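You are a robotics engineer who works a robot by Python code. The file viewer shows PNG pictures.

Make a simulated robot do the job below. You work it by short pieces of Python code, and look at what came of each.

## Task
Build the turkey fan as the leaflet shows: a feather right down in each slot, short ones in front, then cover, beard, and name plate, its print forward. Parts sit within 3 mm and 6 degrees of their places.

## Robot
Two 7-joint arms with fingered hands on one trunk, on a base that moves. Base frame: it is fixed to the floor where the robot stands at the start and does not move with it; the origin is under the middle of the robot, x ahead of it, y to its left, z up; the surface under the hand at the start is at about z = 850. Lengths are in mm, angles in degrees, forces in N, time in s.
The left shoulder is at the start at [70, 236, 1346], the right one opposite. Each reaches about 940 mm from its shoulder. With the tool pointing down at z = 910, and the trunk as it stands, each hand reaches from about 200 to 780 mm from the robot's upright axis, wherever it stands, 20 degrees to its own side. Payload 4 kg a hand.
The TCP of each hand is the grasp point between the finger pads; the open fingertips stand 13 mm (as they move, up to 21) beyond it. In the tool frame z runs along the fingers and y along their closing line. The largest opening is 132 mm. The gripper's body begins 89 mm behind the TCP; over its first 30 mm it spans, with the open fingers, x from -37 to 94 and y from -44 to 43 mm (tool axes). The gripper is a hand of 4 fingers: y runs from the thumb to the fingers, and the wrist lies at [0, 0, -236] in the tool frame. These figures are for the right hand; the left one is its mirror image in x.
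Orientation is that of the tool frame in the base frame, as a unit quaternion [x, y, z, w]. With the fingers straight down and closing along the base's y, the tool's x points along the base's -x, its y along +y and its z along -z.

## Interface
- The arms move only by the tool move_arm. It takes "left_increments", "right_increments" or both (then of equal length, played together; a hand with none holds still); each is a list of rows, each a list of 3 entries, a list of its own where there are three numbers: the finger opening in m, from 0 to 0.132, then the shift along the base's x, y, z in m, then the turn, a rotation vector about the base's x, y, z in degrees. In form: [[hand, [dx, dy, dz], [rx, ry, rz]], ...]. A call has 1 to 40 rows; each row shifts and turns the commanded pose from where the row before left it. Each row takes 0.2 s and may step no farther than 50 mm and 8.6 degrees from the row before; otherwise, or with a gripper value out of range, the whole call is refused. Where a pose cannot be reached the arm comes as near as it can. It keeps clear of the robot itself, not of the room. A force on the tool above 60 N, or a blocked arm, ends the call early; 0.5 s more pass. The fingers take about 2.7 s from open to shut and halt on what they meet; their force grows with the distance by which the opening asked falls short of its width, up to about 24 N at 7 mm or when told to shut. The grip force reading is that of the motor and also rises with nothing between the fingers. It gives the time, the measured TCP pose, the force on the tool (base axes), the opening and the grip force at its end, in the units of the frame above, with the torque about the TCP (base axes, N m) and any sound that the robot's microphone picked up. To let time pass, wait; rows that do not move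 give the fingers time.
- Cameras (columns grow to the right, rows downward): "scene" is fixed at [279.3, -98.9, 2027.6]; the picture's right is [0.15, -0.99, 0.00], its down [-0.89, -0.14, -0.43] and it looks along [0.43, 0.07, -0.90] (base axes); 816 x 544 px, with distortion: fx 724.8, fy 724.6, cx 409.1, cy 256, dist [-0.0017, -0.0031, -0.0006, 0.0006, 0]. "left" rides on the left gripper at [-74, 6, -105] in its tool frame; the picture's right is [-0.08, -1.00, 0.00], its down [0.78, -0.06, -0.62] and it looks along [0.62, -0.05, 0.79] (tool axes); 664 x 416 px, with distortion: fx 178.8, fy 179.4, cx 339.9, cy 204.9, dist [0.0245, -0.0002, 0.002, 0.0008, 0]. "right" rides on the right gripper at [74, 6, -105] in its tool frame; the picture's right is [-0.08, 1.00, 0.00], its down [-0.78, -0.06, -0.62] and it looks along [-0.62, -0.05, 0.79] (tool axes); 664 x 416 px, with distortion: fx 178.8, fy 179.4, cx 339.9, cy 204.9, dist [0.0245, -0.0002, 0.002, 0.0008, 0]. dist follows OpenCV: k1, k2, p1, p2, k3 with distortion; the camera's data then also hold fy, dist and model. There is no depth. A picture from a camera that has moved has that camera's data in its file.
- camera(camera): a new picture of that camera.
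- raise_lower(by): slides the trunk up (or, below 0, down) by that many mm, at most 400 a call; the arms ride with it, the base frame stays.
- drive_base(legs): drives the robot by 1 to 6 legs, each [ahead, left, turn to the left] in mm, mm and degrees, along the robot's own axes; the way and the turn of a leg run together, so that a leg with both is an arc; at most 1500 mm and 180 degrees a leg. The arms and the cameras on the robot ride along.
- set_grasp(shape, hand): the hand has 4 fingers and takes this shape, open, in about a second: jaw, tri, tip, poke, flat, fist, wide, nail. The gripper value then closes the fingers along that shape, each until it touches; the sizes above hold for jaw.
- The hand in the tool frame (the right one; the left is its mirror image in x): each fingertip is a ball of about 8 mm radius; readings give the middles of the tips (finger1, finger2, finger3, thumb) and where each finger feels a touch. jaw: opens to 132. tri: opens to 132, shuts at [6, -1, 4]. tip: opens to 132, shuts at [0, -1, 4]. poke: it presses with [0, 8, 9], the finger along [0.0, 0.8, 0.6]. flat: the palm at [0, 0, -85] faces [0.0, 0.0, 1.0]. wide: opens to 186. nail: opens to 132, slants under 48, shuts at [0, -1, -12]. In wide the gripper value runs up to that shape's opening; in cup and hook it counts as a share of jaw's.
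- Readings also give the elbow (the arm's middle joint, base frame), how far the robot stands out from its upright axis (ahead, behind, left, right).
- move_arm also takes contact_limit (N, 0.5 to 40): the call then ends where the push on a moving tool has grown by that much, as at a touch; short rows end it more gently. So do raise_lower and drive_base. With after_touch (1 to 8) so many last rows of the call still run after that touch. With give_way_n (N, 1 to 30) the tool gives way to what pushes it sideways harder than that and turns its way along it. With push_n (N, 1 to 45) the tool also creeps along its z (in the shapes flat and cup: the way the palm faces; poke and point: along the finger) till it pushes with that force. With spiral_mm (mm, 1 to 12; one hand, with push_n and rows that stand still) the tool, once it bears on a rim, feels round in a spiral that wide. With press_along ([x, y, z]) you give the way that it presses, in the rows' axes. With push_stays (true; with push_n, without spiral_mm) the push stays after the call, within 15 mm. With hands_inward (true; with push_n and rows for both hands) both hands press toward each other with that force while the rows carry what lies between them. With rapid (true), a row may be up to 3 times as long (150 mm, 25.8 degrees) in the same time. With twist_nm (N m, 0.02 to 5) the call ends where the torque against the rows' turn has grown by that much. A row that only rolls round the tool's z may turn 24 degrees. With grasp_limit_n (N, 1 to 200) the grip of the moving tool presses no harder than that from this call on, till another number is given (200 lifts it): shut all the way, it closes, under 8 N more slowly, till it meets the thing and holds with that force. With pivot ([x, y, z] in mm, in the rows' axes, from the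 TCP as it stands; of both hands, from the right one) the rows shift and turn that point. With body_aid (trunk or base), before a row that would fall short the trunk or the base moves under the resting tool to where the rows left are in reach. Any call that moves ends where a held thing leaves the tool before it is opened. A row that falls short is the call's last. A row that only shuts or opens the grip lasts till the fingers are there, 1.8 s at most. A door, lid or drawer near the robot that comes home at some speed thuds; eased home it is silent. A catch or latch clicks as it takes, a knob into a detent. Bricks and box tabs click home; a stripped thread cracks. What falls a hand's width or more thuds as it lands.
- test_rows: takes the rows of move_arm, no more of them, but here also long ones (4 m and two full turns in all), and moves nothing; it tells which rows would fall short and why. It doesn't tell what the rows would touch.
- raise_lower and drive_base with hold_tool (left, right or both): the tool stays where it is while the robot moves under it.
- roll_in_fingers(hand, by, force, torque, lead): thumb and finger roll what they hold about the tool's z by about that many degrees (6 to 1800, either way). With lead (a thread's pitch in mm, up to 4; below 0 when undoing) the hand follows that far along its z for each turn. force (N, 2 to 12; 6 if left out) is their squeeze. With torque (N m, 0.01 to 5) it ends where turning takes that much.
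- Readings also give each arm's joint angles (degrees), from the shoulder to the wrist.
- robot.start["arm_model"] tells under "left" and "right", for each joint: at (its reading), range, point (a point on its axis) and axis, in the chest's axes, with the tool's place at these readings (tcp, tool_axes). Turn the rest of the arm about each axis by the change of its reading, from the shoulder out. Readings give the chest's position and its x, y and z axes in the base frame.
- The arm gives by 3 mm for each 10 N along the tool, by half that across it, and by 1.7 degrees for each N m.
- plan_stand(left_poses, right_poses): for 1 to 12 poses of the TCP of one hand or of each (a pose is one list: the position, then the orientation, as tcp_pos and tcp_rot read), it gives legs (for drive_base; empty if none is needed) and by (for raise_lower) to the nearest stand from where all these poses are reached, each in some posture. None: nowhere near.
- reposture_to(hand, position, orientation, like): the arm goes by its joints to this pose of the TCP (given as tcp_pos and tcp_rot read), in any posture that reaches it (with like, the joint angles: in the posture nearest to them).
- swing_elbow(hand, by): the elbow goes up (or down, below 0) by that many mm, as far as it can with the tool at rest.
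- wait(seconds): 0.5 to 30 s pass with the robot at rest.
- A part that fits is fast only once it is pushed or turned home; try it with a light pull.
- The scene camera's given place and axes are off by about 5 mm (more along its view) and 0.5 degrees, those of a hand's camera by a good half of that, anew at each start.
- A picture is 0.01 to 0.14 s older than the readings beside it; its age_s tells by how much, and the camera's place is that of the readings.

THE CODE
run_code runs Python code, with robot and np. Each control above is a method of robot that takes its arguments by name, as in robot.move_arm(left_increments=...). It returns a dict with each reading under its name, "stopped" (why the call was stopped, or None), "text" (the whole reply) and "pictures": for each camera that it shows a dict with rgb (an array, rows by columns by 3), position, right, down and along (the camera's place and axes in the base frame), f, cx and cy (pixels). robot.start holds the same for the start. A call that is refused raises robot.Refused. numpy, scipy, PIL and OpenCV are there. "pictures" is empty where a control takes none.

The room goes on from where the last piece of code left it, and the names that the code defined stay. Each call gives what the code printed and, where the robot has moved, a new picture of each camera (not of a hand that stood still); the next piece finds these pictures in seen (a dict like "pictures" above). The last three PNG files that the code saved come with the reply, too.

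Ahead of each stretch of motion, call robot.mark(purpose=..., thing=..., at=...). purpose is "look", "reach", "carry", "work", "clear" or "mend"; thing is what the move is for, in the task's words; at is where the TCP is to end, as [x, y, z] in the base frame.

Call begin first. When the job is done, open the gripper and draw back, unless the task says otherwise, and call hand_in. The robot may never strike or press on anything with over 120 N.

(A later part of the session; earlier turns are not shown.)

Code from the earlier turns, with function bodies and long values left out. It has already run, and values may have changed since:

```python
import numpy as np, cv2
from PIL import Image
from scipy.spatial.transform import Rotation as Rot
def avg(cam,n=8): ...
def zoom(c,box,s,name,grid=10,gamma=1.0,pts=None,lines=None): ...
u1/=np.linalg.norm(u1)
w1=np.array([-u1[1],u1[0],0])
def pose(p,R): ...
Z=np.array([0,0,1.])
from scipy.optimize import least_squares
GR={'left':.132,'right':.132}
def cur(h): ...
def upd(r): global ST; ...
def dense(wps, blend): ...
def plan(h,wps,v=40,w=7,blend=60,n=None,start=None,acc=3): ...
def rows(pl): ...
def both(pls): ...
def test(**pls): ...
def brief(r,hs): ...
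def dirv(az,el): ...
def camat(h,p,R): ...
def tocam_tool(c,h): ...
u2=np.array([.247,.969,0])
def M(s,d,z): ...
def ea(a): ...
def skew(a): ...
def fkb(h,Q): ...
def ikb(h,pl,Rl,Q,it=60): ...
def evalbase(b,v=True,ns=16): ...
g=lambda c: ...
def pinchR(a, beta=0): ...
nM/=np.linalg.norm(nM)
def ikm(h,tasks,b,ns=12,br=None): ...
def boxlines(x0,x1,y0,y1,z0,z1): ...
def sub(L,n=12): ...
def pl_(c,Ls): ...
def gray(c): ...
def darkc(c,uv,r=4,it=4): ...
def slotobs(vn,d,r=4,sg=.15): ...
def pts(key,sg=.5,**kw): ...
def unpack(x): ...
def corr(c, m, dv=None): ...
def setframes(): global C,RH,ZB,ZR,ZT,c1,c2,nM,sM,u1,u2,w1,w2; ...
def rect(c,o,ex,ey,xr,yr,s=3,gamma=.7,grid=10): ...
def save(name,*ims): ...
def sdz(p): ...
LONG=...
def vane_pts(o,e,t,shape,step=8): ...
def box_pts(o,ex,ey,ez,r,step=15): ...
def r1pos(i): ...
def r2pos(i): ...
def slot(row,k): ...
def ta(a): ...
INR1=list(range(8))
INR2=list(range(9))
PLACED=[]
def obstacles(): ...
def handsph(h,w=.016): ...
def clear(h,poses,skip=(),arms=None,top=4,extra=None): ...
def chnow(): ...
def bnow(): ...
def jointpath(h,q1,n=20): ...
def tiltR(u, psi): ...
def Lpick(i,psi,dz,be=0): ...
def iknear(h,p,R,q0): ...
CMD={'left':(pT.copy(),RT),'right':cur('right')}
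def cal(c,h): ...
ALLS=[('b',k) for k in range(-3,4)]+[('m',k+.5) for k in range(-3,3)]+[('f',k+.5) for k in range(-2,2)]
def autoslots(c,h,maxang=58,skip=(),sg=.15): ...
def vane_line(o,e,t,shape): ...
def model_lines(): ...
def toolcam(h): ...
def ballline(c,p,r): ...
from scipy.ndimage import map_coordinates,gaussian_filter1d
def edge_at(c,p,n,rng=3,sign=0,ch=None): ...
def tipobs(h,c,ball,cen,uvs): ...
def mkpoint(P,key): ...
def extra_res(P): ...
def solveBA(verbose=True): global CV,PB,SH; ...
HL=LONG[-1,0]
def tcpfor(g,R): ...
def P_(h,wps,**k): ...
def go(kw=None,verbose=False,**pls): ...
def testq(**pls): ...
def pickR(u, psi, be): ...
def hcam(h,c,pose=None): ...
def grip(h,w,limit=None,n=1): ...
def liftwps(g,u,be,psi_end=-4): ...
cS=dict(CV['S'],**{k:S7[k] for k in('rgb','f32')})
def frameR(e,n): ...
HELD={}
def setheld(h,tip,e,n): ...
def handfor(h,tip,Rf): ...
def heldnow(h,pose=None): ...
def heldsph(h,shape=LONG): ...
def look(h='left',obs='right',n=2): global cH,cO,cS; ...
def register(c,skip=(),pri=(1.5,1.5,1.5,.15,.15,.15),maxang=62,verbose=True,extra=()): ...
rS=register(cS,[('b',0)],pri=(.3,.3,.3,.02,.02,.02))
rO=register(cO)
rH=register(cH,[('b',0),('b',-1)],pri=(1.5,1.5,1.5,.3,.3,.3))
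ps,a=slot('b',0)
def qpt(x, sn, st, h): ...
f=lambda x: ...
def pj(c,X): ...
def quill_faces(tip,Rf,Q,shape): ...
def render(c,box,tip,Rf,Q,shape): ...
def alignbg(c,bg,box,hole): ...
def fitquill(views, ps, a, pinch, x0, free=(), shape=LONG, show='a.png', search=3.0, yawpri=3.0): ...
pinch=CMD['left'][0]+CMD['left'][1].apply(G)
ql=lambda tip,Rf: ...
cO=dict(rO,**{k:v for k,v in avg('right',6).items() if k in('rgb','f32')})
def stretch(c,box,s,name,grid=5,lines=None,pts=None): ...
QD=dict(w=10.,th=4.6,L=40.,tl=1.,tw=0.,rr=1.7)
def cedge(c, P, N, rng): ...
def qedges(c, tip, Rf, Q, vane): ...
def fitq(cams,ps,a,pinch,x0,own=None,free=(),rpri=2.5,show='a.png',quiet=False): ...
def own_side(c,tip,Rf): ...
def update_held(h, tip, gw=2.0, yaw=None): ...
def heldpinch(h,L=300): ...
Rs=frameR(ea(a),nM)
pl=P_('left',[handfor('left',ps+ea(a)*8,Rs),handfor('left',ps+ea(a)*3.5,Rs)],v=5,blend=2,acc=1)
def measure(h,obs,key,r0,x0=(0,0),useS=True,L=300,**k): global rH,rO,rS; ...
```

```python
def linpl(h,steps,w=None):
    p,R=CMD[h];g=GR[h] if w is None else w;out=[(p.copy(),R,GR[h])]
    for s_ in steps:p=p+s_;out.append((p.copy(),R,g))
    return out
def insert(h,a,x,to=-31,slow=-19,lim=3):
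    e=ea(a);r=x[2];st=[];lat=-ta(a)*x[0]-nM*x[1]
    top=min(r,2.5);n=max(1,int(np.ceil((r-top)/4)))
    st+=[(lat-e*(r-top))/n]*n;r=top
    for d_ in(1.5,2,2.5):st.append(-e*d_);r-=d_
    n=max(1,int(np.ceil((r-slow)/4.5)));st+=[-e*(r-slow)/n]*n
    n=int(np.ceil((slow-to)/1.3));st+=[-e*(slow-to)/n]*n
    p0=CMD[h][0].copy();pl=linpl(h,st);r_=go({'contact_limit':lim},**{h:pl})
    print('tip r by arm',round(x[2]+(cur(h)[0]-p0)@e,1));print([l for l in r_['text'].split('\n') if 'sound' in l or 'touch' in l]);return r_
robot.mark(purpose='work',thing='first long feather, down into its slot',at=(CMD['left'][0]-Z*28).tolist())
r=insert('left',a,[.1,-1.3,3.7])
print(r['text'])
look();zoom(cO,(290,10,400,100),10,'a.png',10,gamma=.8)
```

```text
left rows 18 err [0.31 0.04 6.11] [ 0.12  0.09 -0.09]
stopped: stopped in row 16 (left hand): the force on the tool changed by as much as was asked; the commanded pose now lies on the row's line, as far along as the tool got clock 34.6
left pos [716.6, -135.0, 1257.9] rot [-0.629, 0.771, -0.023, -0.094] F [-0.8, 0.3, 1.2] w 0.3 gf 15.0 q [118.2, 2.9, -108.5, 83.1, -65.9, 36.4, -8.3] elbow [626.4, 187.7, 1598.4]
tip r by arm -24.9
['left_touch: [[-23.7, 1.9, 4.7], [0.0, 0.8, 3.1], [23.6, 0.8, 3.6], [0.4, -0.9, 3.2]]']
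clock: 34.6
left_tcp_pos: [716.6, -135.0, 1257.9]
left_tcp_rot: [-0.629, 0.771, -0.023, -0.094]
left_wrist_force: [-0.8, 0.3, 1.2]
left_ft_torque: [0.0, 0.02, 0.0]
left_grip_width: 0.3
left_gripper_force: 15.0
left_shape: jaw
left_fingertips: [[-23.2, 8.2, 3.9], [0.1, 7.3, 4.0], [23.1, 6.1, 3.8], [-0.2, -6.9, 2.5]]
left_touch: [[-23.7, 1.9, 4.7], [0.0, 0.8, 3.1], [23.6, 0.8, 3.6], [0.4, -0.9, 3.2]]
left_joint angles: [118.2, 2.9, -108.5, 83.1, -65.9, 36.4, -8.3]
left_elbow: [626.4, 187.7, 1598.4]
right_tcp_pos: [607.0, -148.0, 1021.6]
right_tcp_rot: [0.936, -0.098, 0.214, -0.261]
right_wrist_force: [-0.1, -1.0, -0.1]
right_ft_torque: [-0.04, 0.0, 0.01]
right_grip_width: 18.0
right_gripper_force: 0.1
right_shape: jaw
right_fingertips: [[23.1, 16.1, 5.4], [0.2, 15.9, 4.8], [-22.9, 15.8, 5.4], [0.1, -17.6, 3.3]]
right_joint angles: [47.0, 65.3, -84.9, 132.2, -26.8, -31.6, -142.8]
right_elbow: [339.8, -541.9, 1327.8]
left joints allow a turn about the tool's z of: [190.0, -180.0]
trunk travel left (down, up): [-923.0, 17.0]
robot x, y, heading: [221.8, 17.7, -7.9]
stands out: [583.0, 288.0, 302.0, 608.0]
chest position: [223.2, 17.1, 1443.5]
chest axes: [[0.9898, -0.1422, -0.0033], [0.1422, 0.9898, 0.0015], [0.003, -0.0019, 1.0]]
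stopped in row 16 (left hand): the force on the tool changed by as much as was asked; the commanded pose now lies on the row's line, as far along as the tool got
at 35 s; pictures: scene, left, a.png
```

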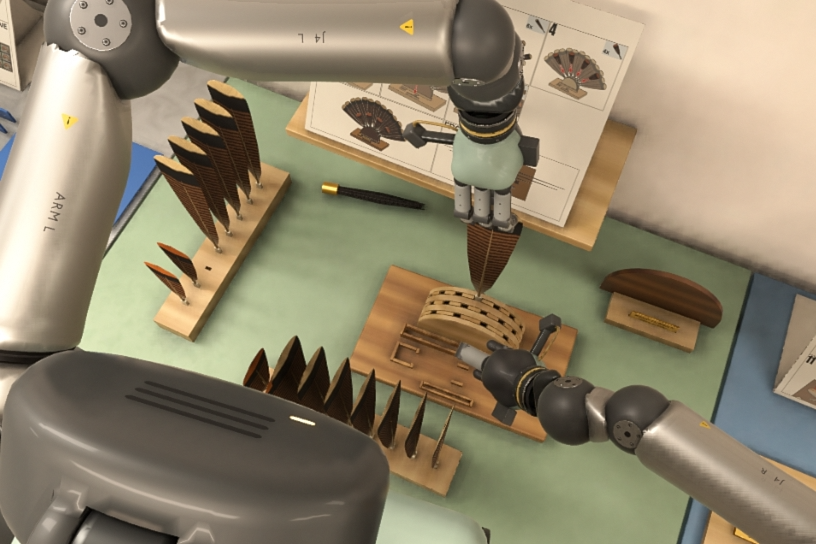

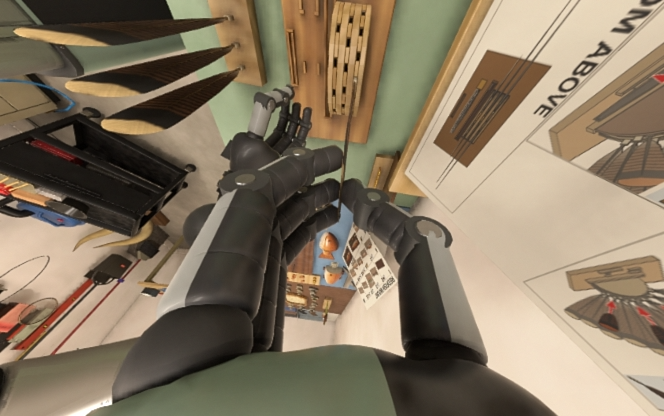

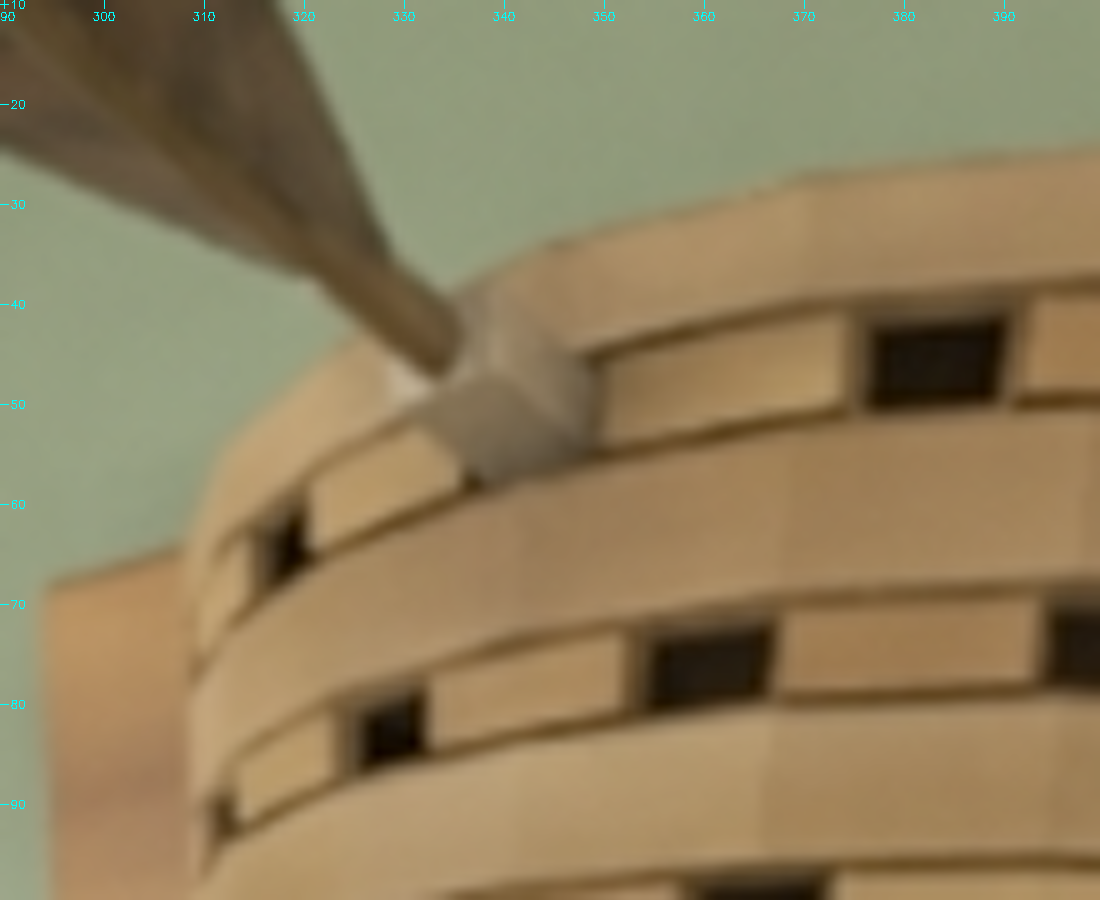

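```python
def go(kw=None,verbose=False,**pls):
    r=upd(robot.move_arm(**both(pls),**(kw or {})))
    for h,p in pls.items():
        GR[h]=p[-1][2];pp,RR=cur(h)
        print(h,'rows',len(p)-1,'err',pp-p[-1][0],np.degrees((RR*p[-1][1].inv()).as_rotvec()))
        if not r['stopped']: CMD[h]=(p[-1][0].copy(),p[-1][1])
        else:
            best=None
            for A,B in zip(p[:-1],p[1:]):
                d=B[0]-A[0];t=np.clip((pp-A[0])@d/max(d@d,1e-9),0,1);q=A[0]+d*t;Rq=Rot.from_rotvec((B[1]*A[1].inv()).as_rotvec()*t)*A[1]
                e=np.linalg.norm(q-pp)+3*np.degrees((Rq*RR.inv()).magnitude())
                if best is None or e<best[0]:best=(e,q,Rq)
            CMD[h]=best[1:]
    if verbose: print(r['text'])
    else:
        brief(r,pls.keys());s=[l for l in r['text'].split('\n') if 'sound' in l or 'heard' in l or 'short' in l]
        if s:print(s)
    return r
CMD['left']=(cur('left')[0],pl[-1][1])
def rackpos(rk,i): return r1pos(i) if rk==1 else r2pos(i)
def racku(rk): return u1 if rk==1 else u2
def graspR(h,rk,be,psi=22): return pickR(racku(rk),psi,be)
def gpoint(h,rk,i,be,dz):
    R=graspR(h,rk,be,0);w=R.apply([0,0,-1]);w[2]=0   # shift a little toward the wrist's side
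    return rackpos(rk,i)+Z*(HL+dz)+w*12
def release(h,w=.014):
    r=upd(robot.move_arm(**{h+'_increments':[[w,[0,0,0],[0,0,0]]]}));GR[h]=w;print('open',r[h+'_grip_width'],r[h+'_wrist_force'],[l for l in r['text'].split('\n') if 'sound' in l or 'touch' in l])
robot.mark(purpose='clear',thing='first long feather',at=(CMD['left'][0]+Z*40).tolist())
release('left')
PLACED.append(('b',0))
BE=10;Rg=graspR('left',1,BE);p,R=CMD['left']
pre=tcpfor(gpoint('left',1,3,BE,18),Rg)
pl=P_('left',[(p+Z*50,R),(pre+Z*40-w1*70,Rg,.012),(pre,Rg)],v=[20,45,25],blend=[16,50])
clear('left',pl[2:],top=5)
if testq(left=pl):
    robot.mark(purpose='reach',thing='second long feather',at=pre.tolist())
    go(left=pl)
def fitvane(c,o,u,shape=LONG,vmax=138,show='b.png',top=None):
    t=np.cross(Z,u);hs=np.r_[np.arange(shape[-1,0]*.45,shape[-1,0]-26,14),shape[-1,0]-np.array([24,18,13,9,6,3.5,1.5])]
    ws=np.interp(hs,*shape.T);L=np.array([(w,h) for w,h in zip(ws,hs)]+[(-w,h) for w,h in zip(ws[::-1],hs[::-1])])
    H=shape[-1,0]
    def W(x,l): l=np.atleast_2d(l);return o+np.outer(l[:,0]+x[1]*(l[:,1]+15)/(H+15),t)+np.outer(l[:,1]+x[2],Z)+np.outer(x[0]*(l[:,1]+15)/(H+15)+x[3]*l[:,0]/57.3,u)
    x=np.zeros(4)
    for rng in(5,3,1.5):
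        ms=[]
        for la,lb in zip(L[:-1],L[1:]):
            A,B=pj(c,W(x,[la,lb]))
            if max(A[1],B[1])>vmax and (A[0]<345 if c['hand']=='left' else A[0]>325):continue
            if max(A[1],B[1])>172:continue
            T_=(B-A)/np.linalg.norm(B-A);N=np.array([-T_[1],T_[0]]);m=cedge(c,np.linspace(A,B,5),N,rng)
            if m and m[1]>8:ms.append(((la+lb)/2,(A+B)/2+N*m[0],N))
        def f(x):
            r=np.array([(pj(c,W(x,l))[0]-p)@N/.6 for l,p,N in ms]);return np.r_[r/(1+(r/1.5)**2)**.45,x/[5,3,1.2,1.5]]
        s=least_squares(f,x);x=s.x
    print('vane du,dw,dz,yaw',x,'n',len(ms),'med',np.median([abs((pj(c,W(x,l))[0]-p)@N) for l,p,N in ms]).round(2))
    if show:
        uv=pj(c,W(x,L));zoom(c,(max(0,int(uv[:,0].min())-45),max(0,int(uv[:,1].min())-45),int(uv[:,0].max())+55,225),5,show,0,gamma=.7,lines=[uv],pts=[m[1] for m in ms])
    return u*x[0]+t*x[1]+Z*x[2]
def handview(h,n=2):
    c=hcam(h,avg(h,n));c['hand']=h;return c
off=fitvane(handview('left'),r1pos(3),u1)
look();zoom(cO,(150,0,420,130),5,'a.png',10,gamma=.8)
```

```text
open 14.9 [0.5, -0.4, -0.2] []
left clear [('b0', 5.5, 0, 15), ('r1_3', 9.5, 16, 15), ('r1_4', 23.2, 16, 45), ('r1_5', 53.1, 16, 46), ('r1_6', 85.1, 16, 50)]
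['every row is in reach']
left rows 18 err [-0.22  1.06 -0.01] [0.13 0.41 0.05]
stopped: None clock 40.7
left pos [771.8, 324.5, 1202.0] rot [-0.58, 0.788, -0.2, 0.045] F [-0.4, -0.6, -0.2] w 11.9 gf 0.2 q [126.6, 81.6, -121.3, 117.5, -68.1, 5.5, -62.2] elbow [439.3, 568.3, 1479.0]
vane du,dw,dz,yaw [ 1.32 -1.08  0.12 -0.02] n 13 med 0.05
at 41 s; pictures: scene, left, b.png, a.png
```

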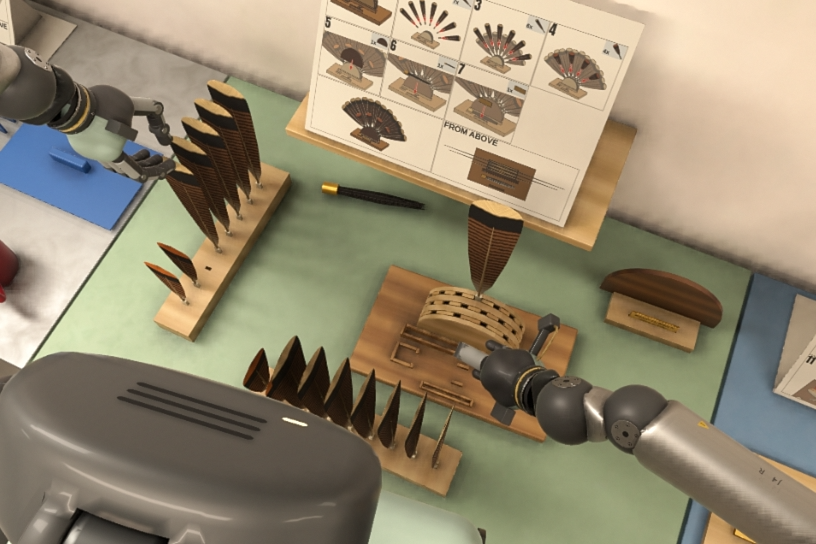

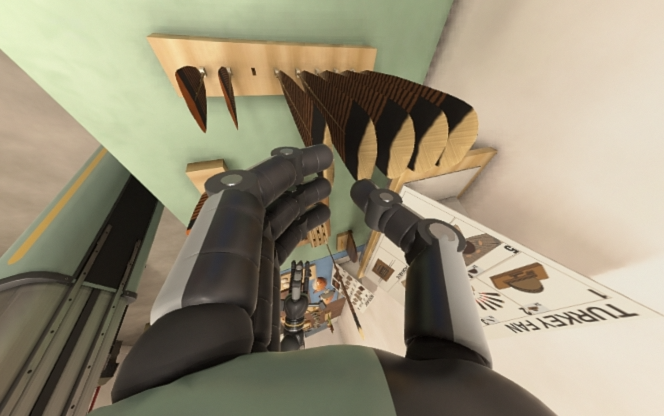

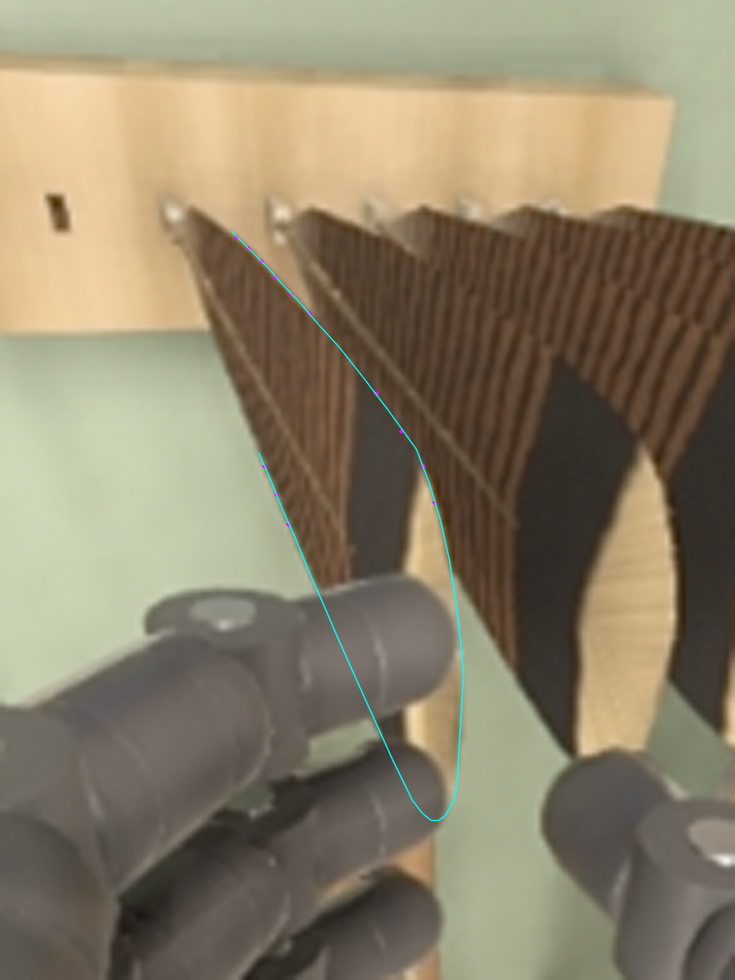

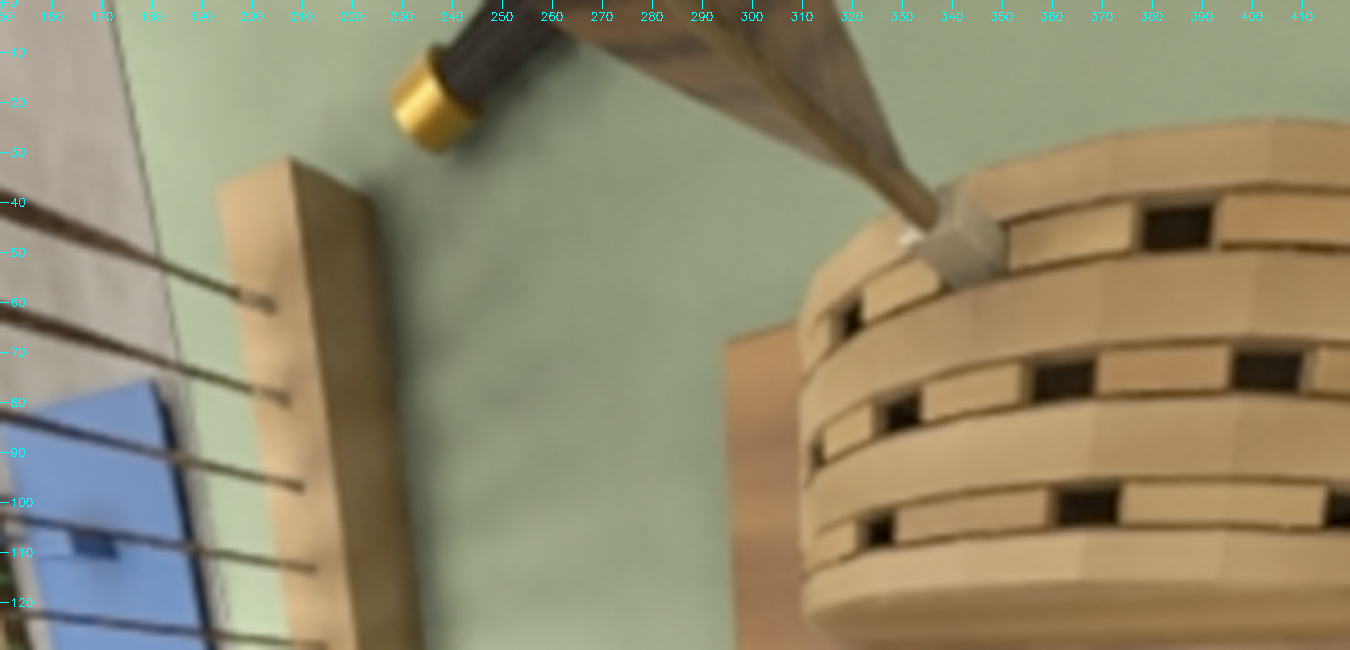

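```python
def pinchit(h,rk,i,be,off,name):
    Rg=graspR(h,rk,be);gg=gpoint(h,rk,i,be,-19)+off*[1,1,0]
    robot.mark(purpose='reach',thing=name,at=tcpfor(gg,Rg).tolist())
    p0=CMD[h][0];tg=tcpfor(gg,Rg);mid=np.r_[tg[:2],p0[2]-7]
    r=go({'contact_limit':3},**{h:P_(h,[(mid,Rg),(tg,Rg)],v=5,blend=3,acc=.5)})
    if r['stopped']:return None
    r=upd(robot.move_arm(**{h+'_increments':[[0,[0,0,0],[0,0,0]]]},grasp_limit_n=15));GR[h]=0
    print('grip',r[h+'_grip_width'],r[h+'_gripper_force'],r.get(h+'_touch'))
    # expected feather in the hand once it is upright again
    R4=pickR(racku(rk),-4,be);p4=tcpfor(gg,R4);tip=rackpos(rk,i)+off*[1,1,0]-Z*TIPD
    HELD[h]=(R4.inv().apply(tip-p4),R4.inv()*frameR(Z,racku(rk)))
    (INR1 if rk==1 else INR2).remove(i)
    return gg
TIPD=23.5
def carrypl(h,rk,gg,be,key,out,via=(),r0=10,v=40):
    u=racku(rk);W=liftwps(gg,u,be)[:3];ps,a=slot(*key);Rs=frameR(ea(a),nM)
    tip0,Rf0=heldnow(h,W[-1])
    W+=[handfor(h,tip0+Z*25-u*5,Rf0),handfor(h,tip0+Z*45-u*5+out*100,Rf0)]+[handfor(h,*x) for x in via]+[handfor(h,ps+ea(a)*55,Rs),handfor(h,ps+ea(a)*r0,Rs)]
    n=len(W)
    return P_(h,W,v=[10,10,14,22]+[v]*(n-5)+[22],w=6,blend=[4,5,7,12]+[50]*(n-6)+[25],acc=1.5)
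gg=pinchit('left',1,3,10,off,'second long feather')
if gg is not None:
    pl=carrypl('left',1,gg,10,('b',1),-w1)
    clear('left',pl[4:],extra=heldsph('left'),top=6)
    if testq(left=pl):
        robot.mark(purpose='carry',thing='second long feather',at=pl[-1][0].tolist())
        go(left=pl)
        x,(tip,Rf)=measure('left','right',('b',1),10)
```

```text
left rows 8 err [0.09 1.55 0.29] [0.13 0.41 0.05]
stopped: None clock 42.8
left pos [773.1, 323.6, 1165.3] rot [-0.58, 0.788, -0.2, 0.045] F [-1.2, -0.4, 0.6] w 11.9 gf 0.1 q [121.7, 81.6, -122.9, 117.1, -62.7, 2.3, -63.6] elbow [442.6, 571.3, 1466.4]
grip 0.0 14.8 [[-23.4, 3.0, 7.6], [0.1, 1.7, 7.8], [22.7, 0.1, 7.9], [0.7, -2.8, 1.5]]
left clear [('r1_4', 0.0, 0, 208), ('rack1', 6.6, 1, 207), ('hub', 8.9, 13, 207), ('b0', 28.6, 13, 70), ('r1_5', 33.0, 0, 53), ('r1_6', 60.2, 0, 56)]
['every row is in reach']
left rows 17 err [-0.53  2.27  1.52] [ 0.17 -0.15  0.22]
stopped: None clock 48.4
left pos [745.5, 11.7, 1266.3] rot [-0.604, 0.749, -0.145, -0.232] F [-0.5, 0.6, -1.0] w 0.0 gf 14.7 q [112.6, 40.1, -105.4, 101.9, -56.9, 34.9, -21.0] elbow [614.4, 403.9, 1543.9]
reg n 10 corr [-0.75  0.36 -1.04  0.09  0.06 -0.05] med 0.18 max 0.62
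reg n 8 corr [ 0.08  0.77 -1.69  0.07  0.08  0.01] med 0.15 max 1.02
quill t,d,r,yaw [ 7.36  8.29 10.92  0.49] +- [0.65 0.33 0.58 1.93]
 cam 0 [-0.]
 cam 1 [ 0.3 -0.1 -0.1 -0.1  0.1 -0.6]
 own -0.01
at 48 s; pictures: scene, left, a.png
```

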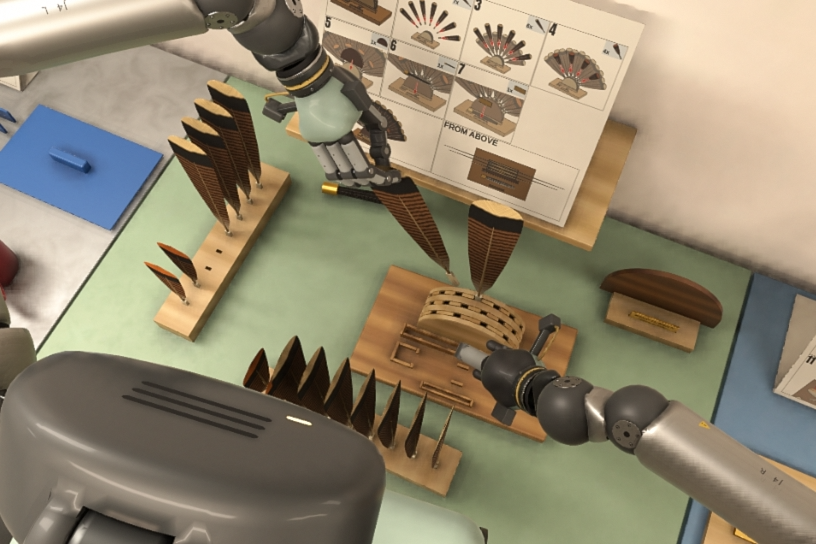

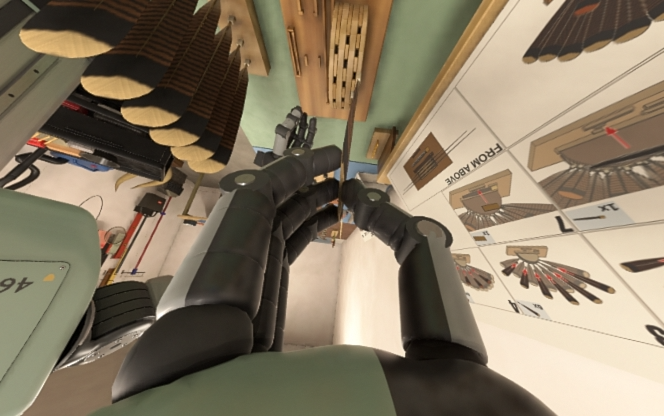

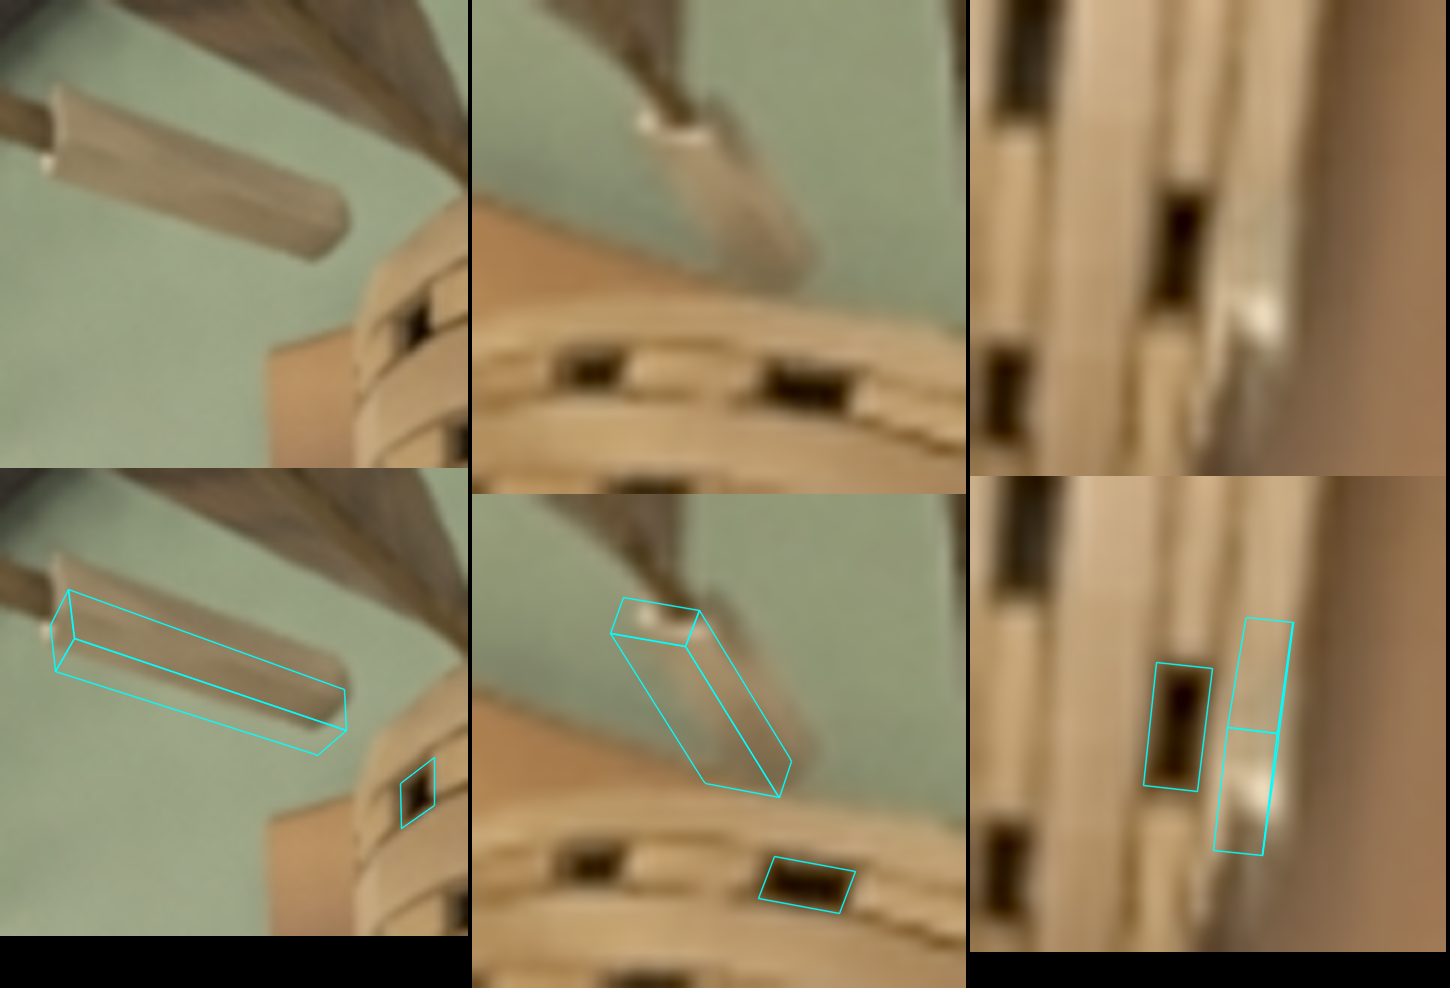

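```python
def gradmaps(c):
    f=c['f32'].astype(np.float32);v=np.dstack([f.mean(2),1.5*(f[...,0]-f[...,1]),f[...,1]-f[...,2]]);v=cv2.GaussianBlur(v,(0,0),.5)
    return cv2.Sobel(v,cv2.CV_32F,1,0,ksize=3)/8,cv2.Sobel(v,cv2.CV_32F,0,1,ksize=3)/8
def coarse(cams,ps,a,pinch,x0,rng=(6,12,5),own=None,step=.6):
    g=np.array(np.meshgrid(*[np.arange(-r,r+.01,step*(1.5 if i==2 else 1)) for i,r in enumerate(rng)],indexing='ij')).reshape(3,-1).T+x0[:3]
    tip=ps+ta(a)*x0[0]+nM*x0[1]+ea(a)*x0[2];Rf=frameR(pinch-tip if pinch is not None else ea(a),nM);D=(g-x0[:3])@np.array([ta(a),nM,ea(a)]);sc=np.zeros(len(g))
    def samp(im,uv):
        n=len(uv);m=-(-n//500)*500;U=np.zeros((m,2),np.float32);U[:n]=uv
        return cv2.remap(im,U[:,0].reshape(-1,500),U[:,1].reshape(-1,500),cv2.INTER_LINEAR).reshape(m,-1)[:n]
    for c in cams:
        gx,gy=gradmaps(c)
        for la,lb,w,kind in qedges(c,tip,Rf,QD,None):
            L=np.array([la,lb],float)*[QD['th']/2,QD['w']/2,QD['L']];A,B=pj(c,tip+Rf.apply(L));T_=(B-A)/np.linalg.norm(B-A);N=np.array([-T_[1],T_[0]]);v=0
            for t in(.2,.5,.8):
                l=L[0]+(L[1]-L[0])*t;uv=pj(c,tip+Rf.apply(l)+D*(1-l[2]/300*(pinch is not None)));v=v+(samp(gx,uv)*N[0]+samp(gy,uv)*N[1])/3
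            sc+=w*np.minimum(np.linalg.norm(v,axis=1),10)
    if own is not None:
        f=own['f32'].astype(np.float32);wv=cv2.GaussianBlur(f[...,2]-.45*f[...,0],(0,0),.7);v=0
        for h in(10,25,40):v=v+samp(wv,pj(own,tip+Rf.apply([0,own_side(own,tip,Rf)*4,h])+D*(1-h/300)))[:,0]/3
        sc+=np.clip(v-np.median(v),0,25)*1.2
    sc-=.5*((g[:,2]-x0[2])/2.5)**2*3+.5*((g[:,0]-x0[0])/3)**2*3
    i=sc.argmax();print('coarse',g[i],round(sc[i]));return g[i]
def refit(h,obs,key,r0,x0=(0,0),useS=True,L=300,rng=(6,12,5),useown=True,**k):
    ps,a=slot(*key);cams=([rO] if obs else [])+([rS] if useS else []);pin=heldpinch(h,L) if L else None;own=rH if useown else None
    g=coarse(cams,ps,a,pin,np.array([x0[0],x0[1],r0]),rng,own)
    return fitq(cams,ps,a,pin,[g[0],g[1],g[2],0],own=own,**k)
def measure(h,obs,key,r0,**k):
    global rS,rO,rH
    look(h,obs);near=[q for q in ALLS if q[0]==key[0] and abs(q[1]-key[1])<1.1]
    rS=dict(cS)
    if obs:rO=register(cO,[key])
    rH=register(cH,near,pri=(1.5,1.5,1.5,.3,.3,.3))
    return refit(h,obs,key,r0,**k)
x,(tip,Rf)=refit('left','right',('b',1),10)
```

```text
coarse [ 2.4  9.6 12.2] 220
quill t,d,r,yaw [ 2.85  9.6  12.4   3.37] +- [0.49 0.24 0.31 1.02]
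 cam 0 [ 0.   0.  -0.   0.  -0.1 -0.1 -0.2 -0.2  0.3  0.1 -0.2 -0.1 -0.3 -0.2]
 cam 1 [-0.4  0.3  0.3  0.1  0.1  0.1  0.3  0.1 -0.9]
 own -0.16
at 48 s; pictures: a.png
```

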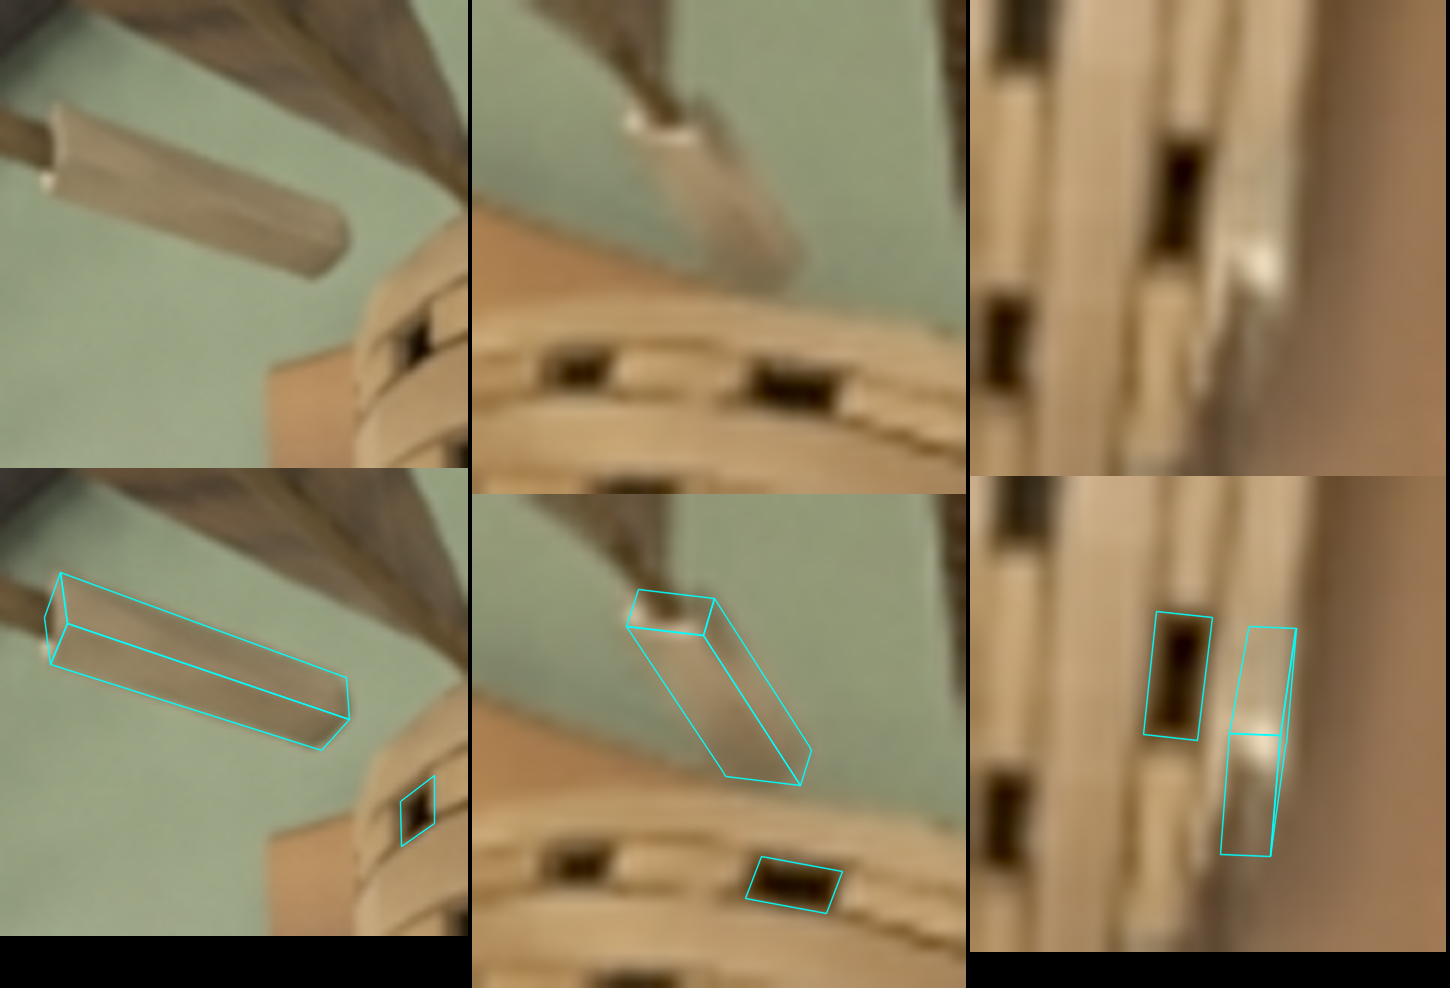

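```python
def align(h,obs,key,x,r1=5,name='feather',**k):
    ps,a=slot(*key);Rs=frameR(ea(a),nM)
    update_held(h,ps+ta(a)*x[0]+nM*x[1]+ea(a)*x[2],**({}))
    pl=P_(h,[handfor(h,ps+ea(a)*max(r1+.1,(x[2]+r1)/2),Rs),handfor(h,ps+ea(a)*r1,Rs)],v=5,w=.8,blend=2,acc=1)
    robot.mark(purpose='carry',thing=name+' into its slot',at=pl[-1][0].tolist())
    go(**{h:pl});return measure(h,obs,key,r1,rng=(3,4,3),**k)
x,(tip,Rf)=align('left','right',('b',1),x,name='second long feather')
```

```text
left rows 4 err [ 0.36  0.58 -0.12] [ 0.38  0.05 -0.19]
stopped: None clock 49.7
left pos [746.0, 7.4, 1257.9] rot [-0.599, 0.75, -0.132, -0.246] F [-0.8, 0.3, -0.6] w 0.0 gf 14.9 q [111.5, 39.0, -105.9, 99.9, -56.8, 36.8, -22.4] elbow [617.5, 395.8, 1543.1]
reg n 10 corr [-0.79  0.23 -0.97  0.09  0.05 -0.05] med 0.16 max 0.7
reg n 8 corr [-0.36  0.75 -1.95  0.08 -0.05 -0.06] med 0.08 max 0.83
coarse [ 1.2 -1.   5.6] 215
quill t,d,r,yaw [ 1.29 -1.04  5.43  2.72] +- [0.48 0.21 0.33 0.99]
 cam 0 [ 0.3 -0.2  0.1  0.1 -0.4 -0.5 -0.4 -0.4  0.3  0.1  0.1  0.2 -0.3 -0.2 -0.3]
 cam 1 [ 0.4  0.3 -0.1  0.1  0.3  0.  -0.1 -0.2  0.1]
 own -0.09
at 50 s; pictures: scene, left, a.png
```

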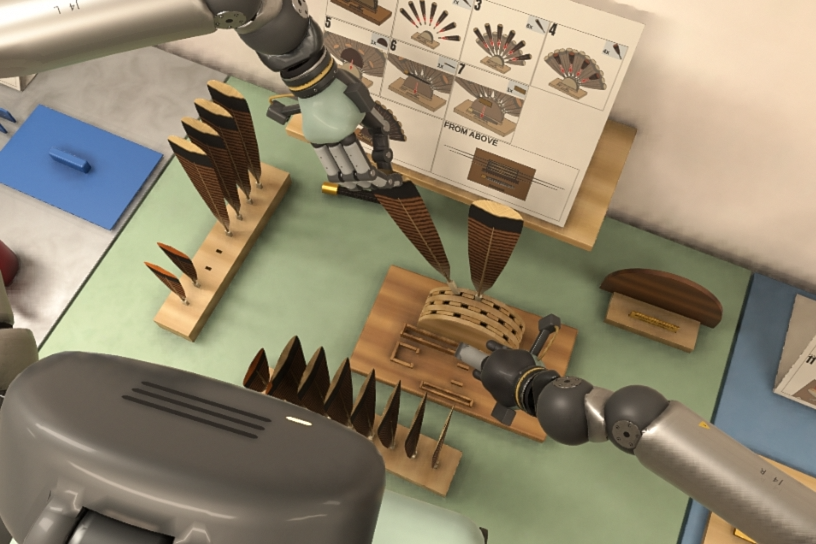

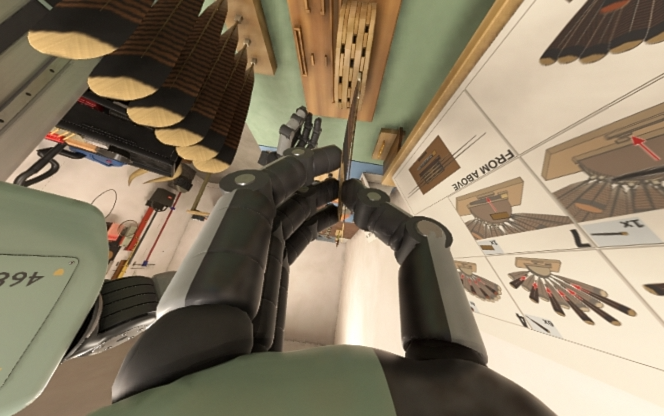

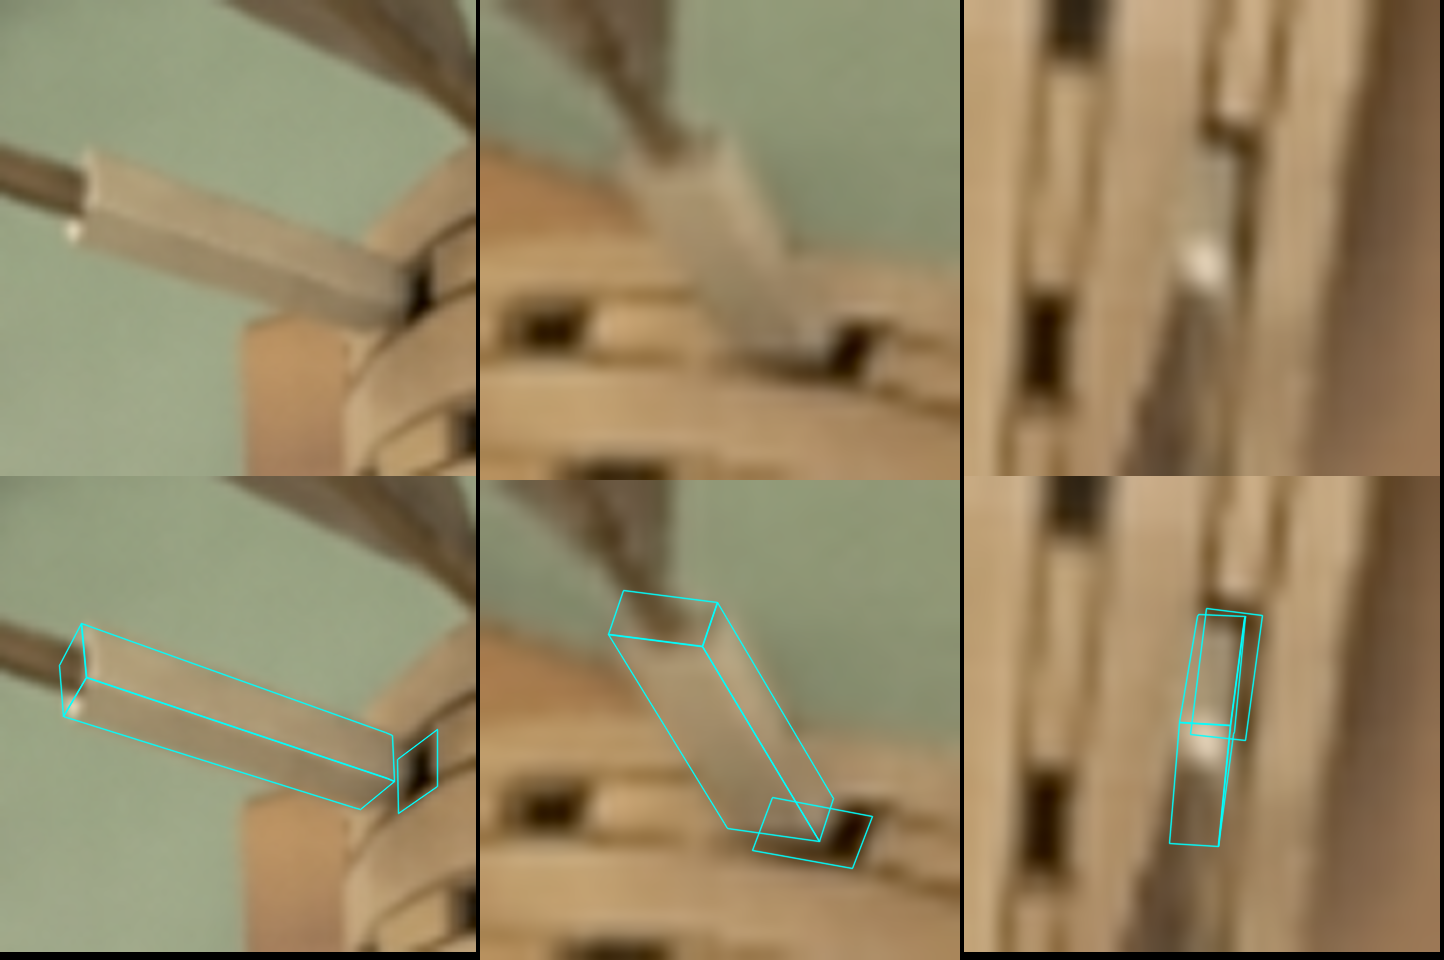

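```python
def doinsert(h,key,x,name,**k):
    ps,a=slot(*key);robot.mark(purpose='work',thing=name+', down into its slot',at=(CMD[h][0]-ea(a)*(25+x[2])).tolist())
    return insert(h,a,x,**k)
r=doinsert('left',('b',1),[.9,-1.05,5.2],'second long feather')
look();zoom(cO,(260,10,400,110),8,'a.png',10,gamma=.8)
```

```text
left rows 18 err [0.39 4.31 8.48] [ 0.02 -0.09 -0.2 ]
stopped: stopped in row 15 (left hand): the force on the tool changed by as much as was asked; the commanded pose now lies on the row's line, as far along as the tool got clock 53.2
left pos [744.1, -3.0, 1233.2] rot [-0.598, 0.75, -0.135, -0.247] F [0.2, 0.2, 0.1] w 0.0 gf 15.2 q [108.3, 37.7, -106.1, 99.8, -54.9, 33.9, -22.2] elbow [626.6, 387.5, 1524.6]
tip r by arm -21.5
['left_touch: [[-23.3, 1.6, 3.0], [0.2, 1.1, 5.0], [23.0, 0.0, 4.3], [0.1, -0.7, 4.1]]']
at 53 s; pictures: scene, left, a.png
```

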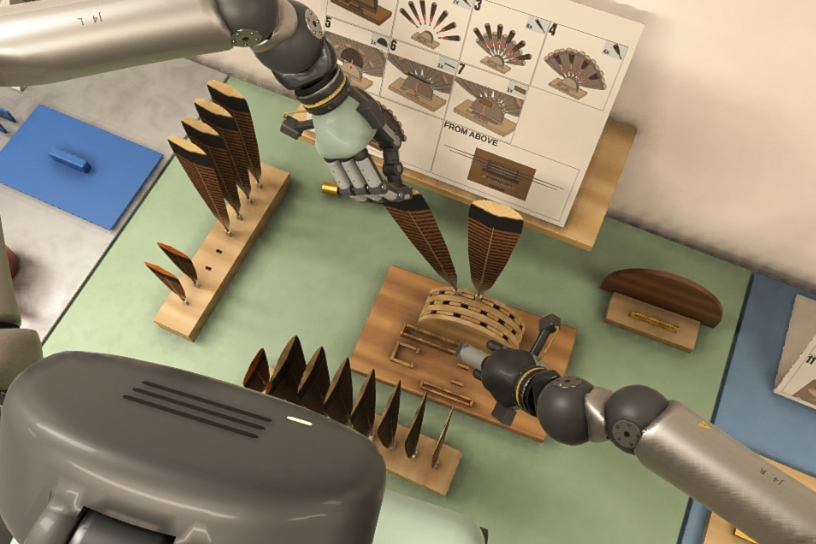

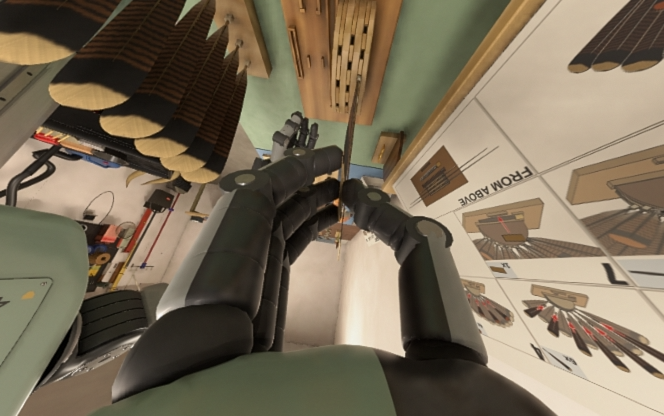

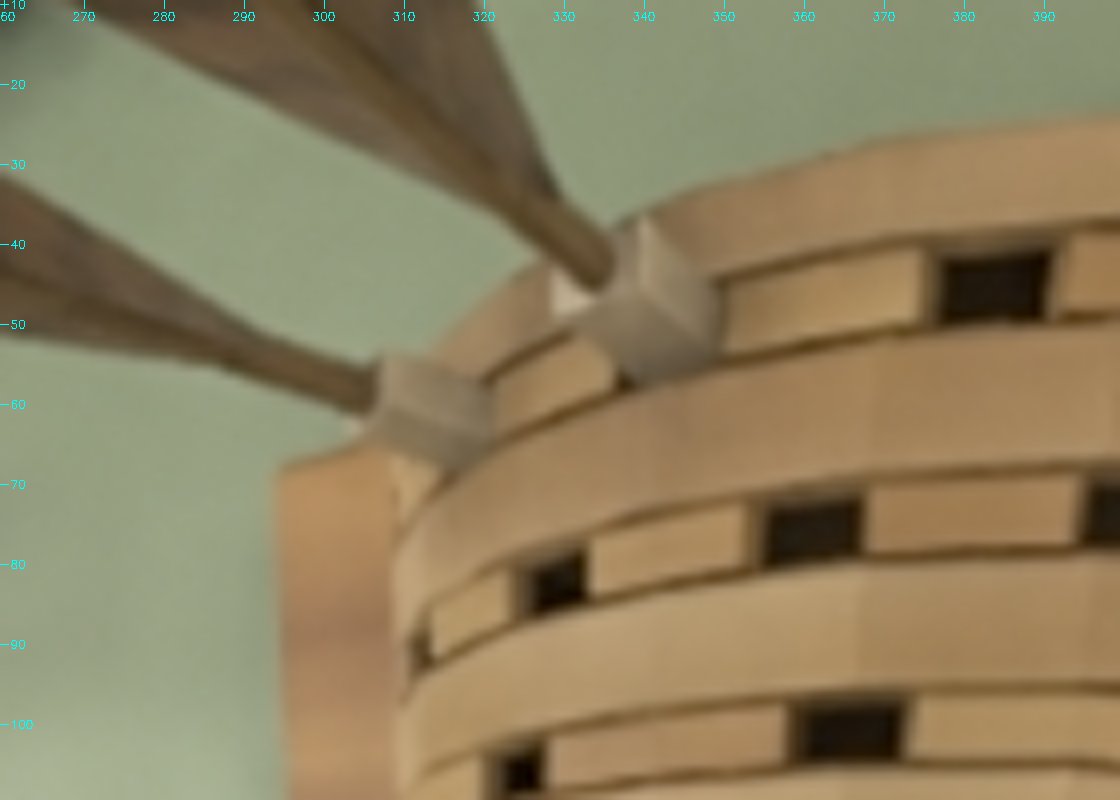

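```python
def depth(c,key,show=None,r0=-25):
    ps,a=slot(*key);Rf=frameR(ea(a),nM);gx,gy=gradmaps(c);v=Rf.inv().apply(c['position']-ps);sn,st=np.sign(v[:2]);hw=np.array([QD['th']/2,QD['w']/2,0])
    E=[((sn,-.9),(sn,.9)),((-.8,st),(.8,st))];rs=np.arange(-30,-14,.2);sc=[]
    for r in rs:
        s=0
        for la,lb in E:
            A,B=pj(c,ps+Rf.apply(np.array([[*la,0],[*lb,0]])*hw+[0,0,r+QD['L']]));T_=(B-A);ln=np.linalg.norm(T_);T_/=ln;N=np.array([-T_[1],T_[0]]);U=np.linspace(A,B,9).astype(np.float32)
            g=cv2.remap(gx,U[None,:,0],U[None,:,1],cv2.INTER_CUBIC)[0]*N[0]+cv2.remap(gy,U[None,:,0],U[None,:,1],cv2.INTER_CUBIC)[0]*N[1];s+=np.linalg.norm(g,axis=1).mean()*min(ln,8)
        sc.append(s)
    r=rs[int(np.argmax(sc))];return round(float(r),1)
def seated(c,keys,name='a.png',r=-25,s=12):
    Ls=[]
    for key in keys:
        ps,a=slot(*key);Rf=frameR(ea(a),nM);Ls.append(pj(c,ps+Rf.apply([[i*QD['th']/2,j*QD['w']/2,r+QD['L']] for i,j in((1,1),(1,-1),(-1,-1),(-1,1),(1,1))])))
    uv=np.concatenate(Ls);H,W=c['rgb'].shape[:2];b=(max(0,int(uv[:,0].min())-18),max(0,int(uv[:,1].min())-14),min(W,int(uv[:,0].max())+22),min(H,int(uv[:,1].max())+18))
    s=int(min(s,1400/(b[2]-b[0])));zoom(c,b,s,name,0,gamma=.8);i0=np.array(Image.open(name));zoom(c,b,s,name,0,gamma=.8,lines=Ls);Image.fromarray(np.vstack([i0,np.array(Image.open(name))])).save(name)
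    print('depths',[(k,depth(c,k)) for k in keys])
rO=register(cO,[('b',1)]);seated(rO,[('b',0),('b',1)])
```

```text
reg n 10 corr [-0.79  0.43 -0.9   0.06  0.03 -0.02] med 0.18 max 0.77
depths [(('b', 0), -21.4), (('b', 1), -24.2)]
at 53 s; pictures: a.png
```

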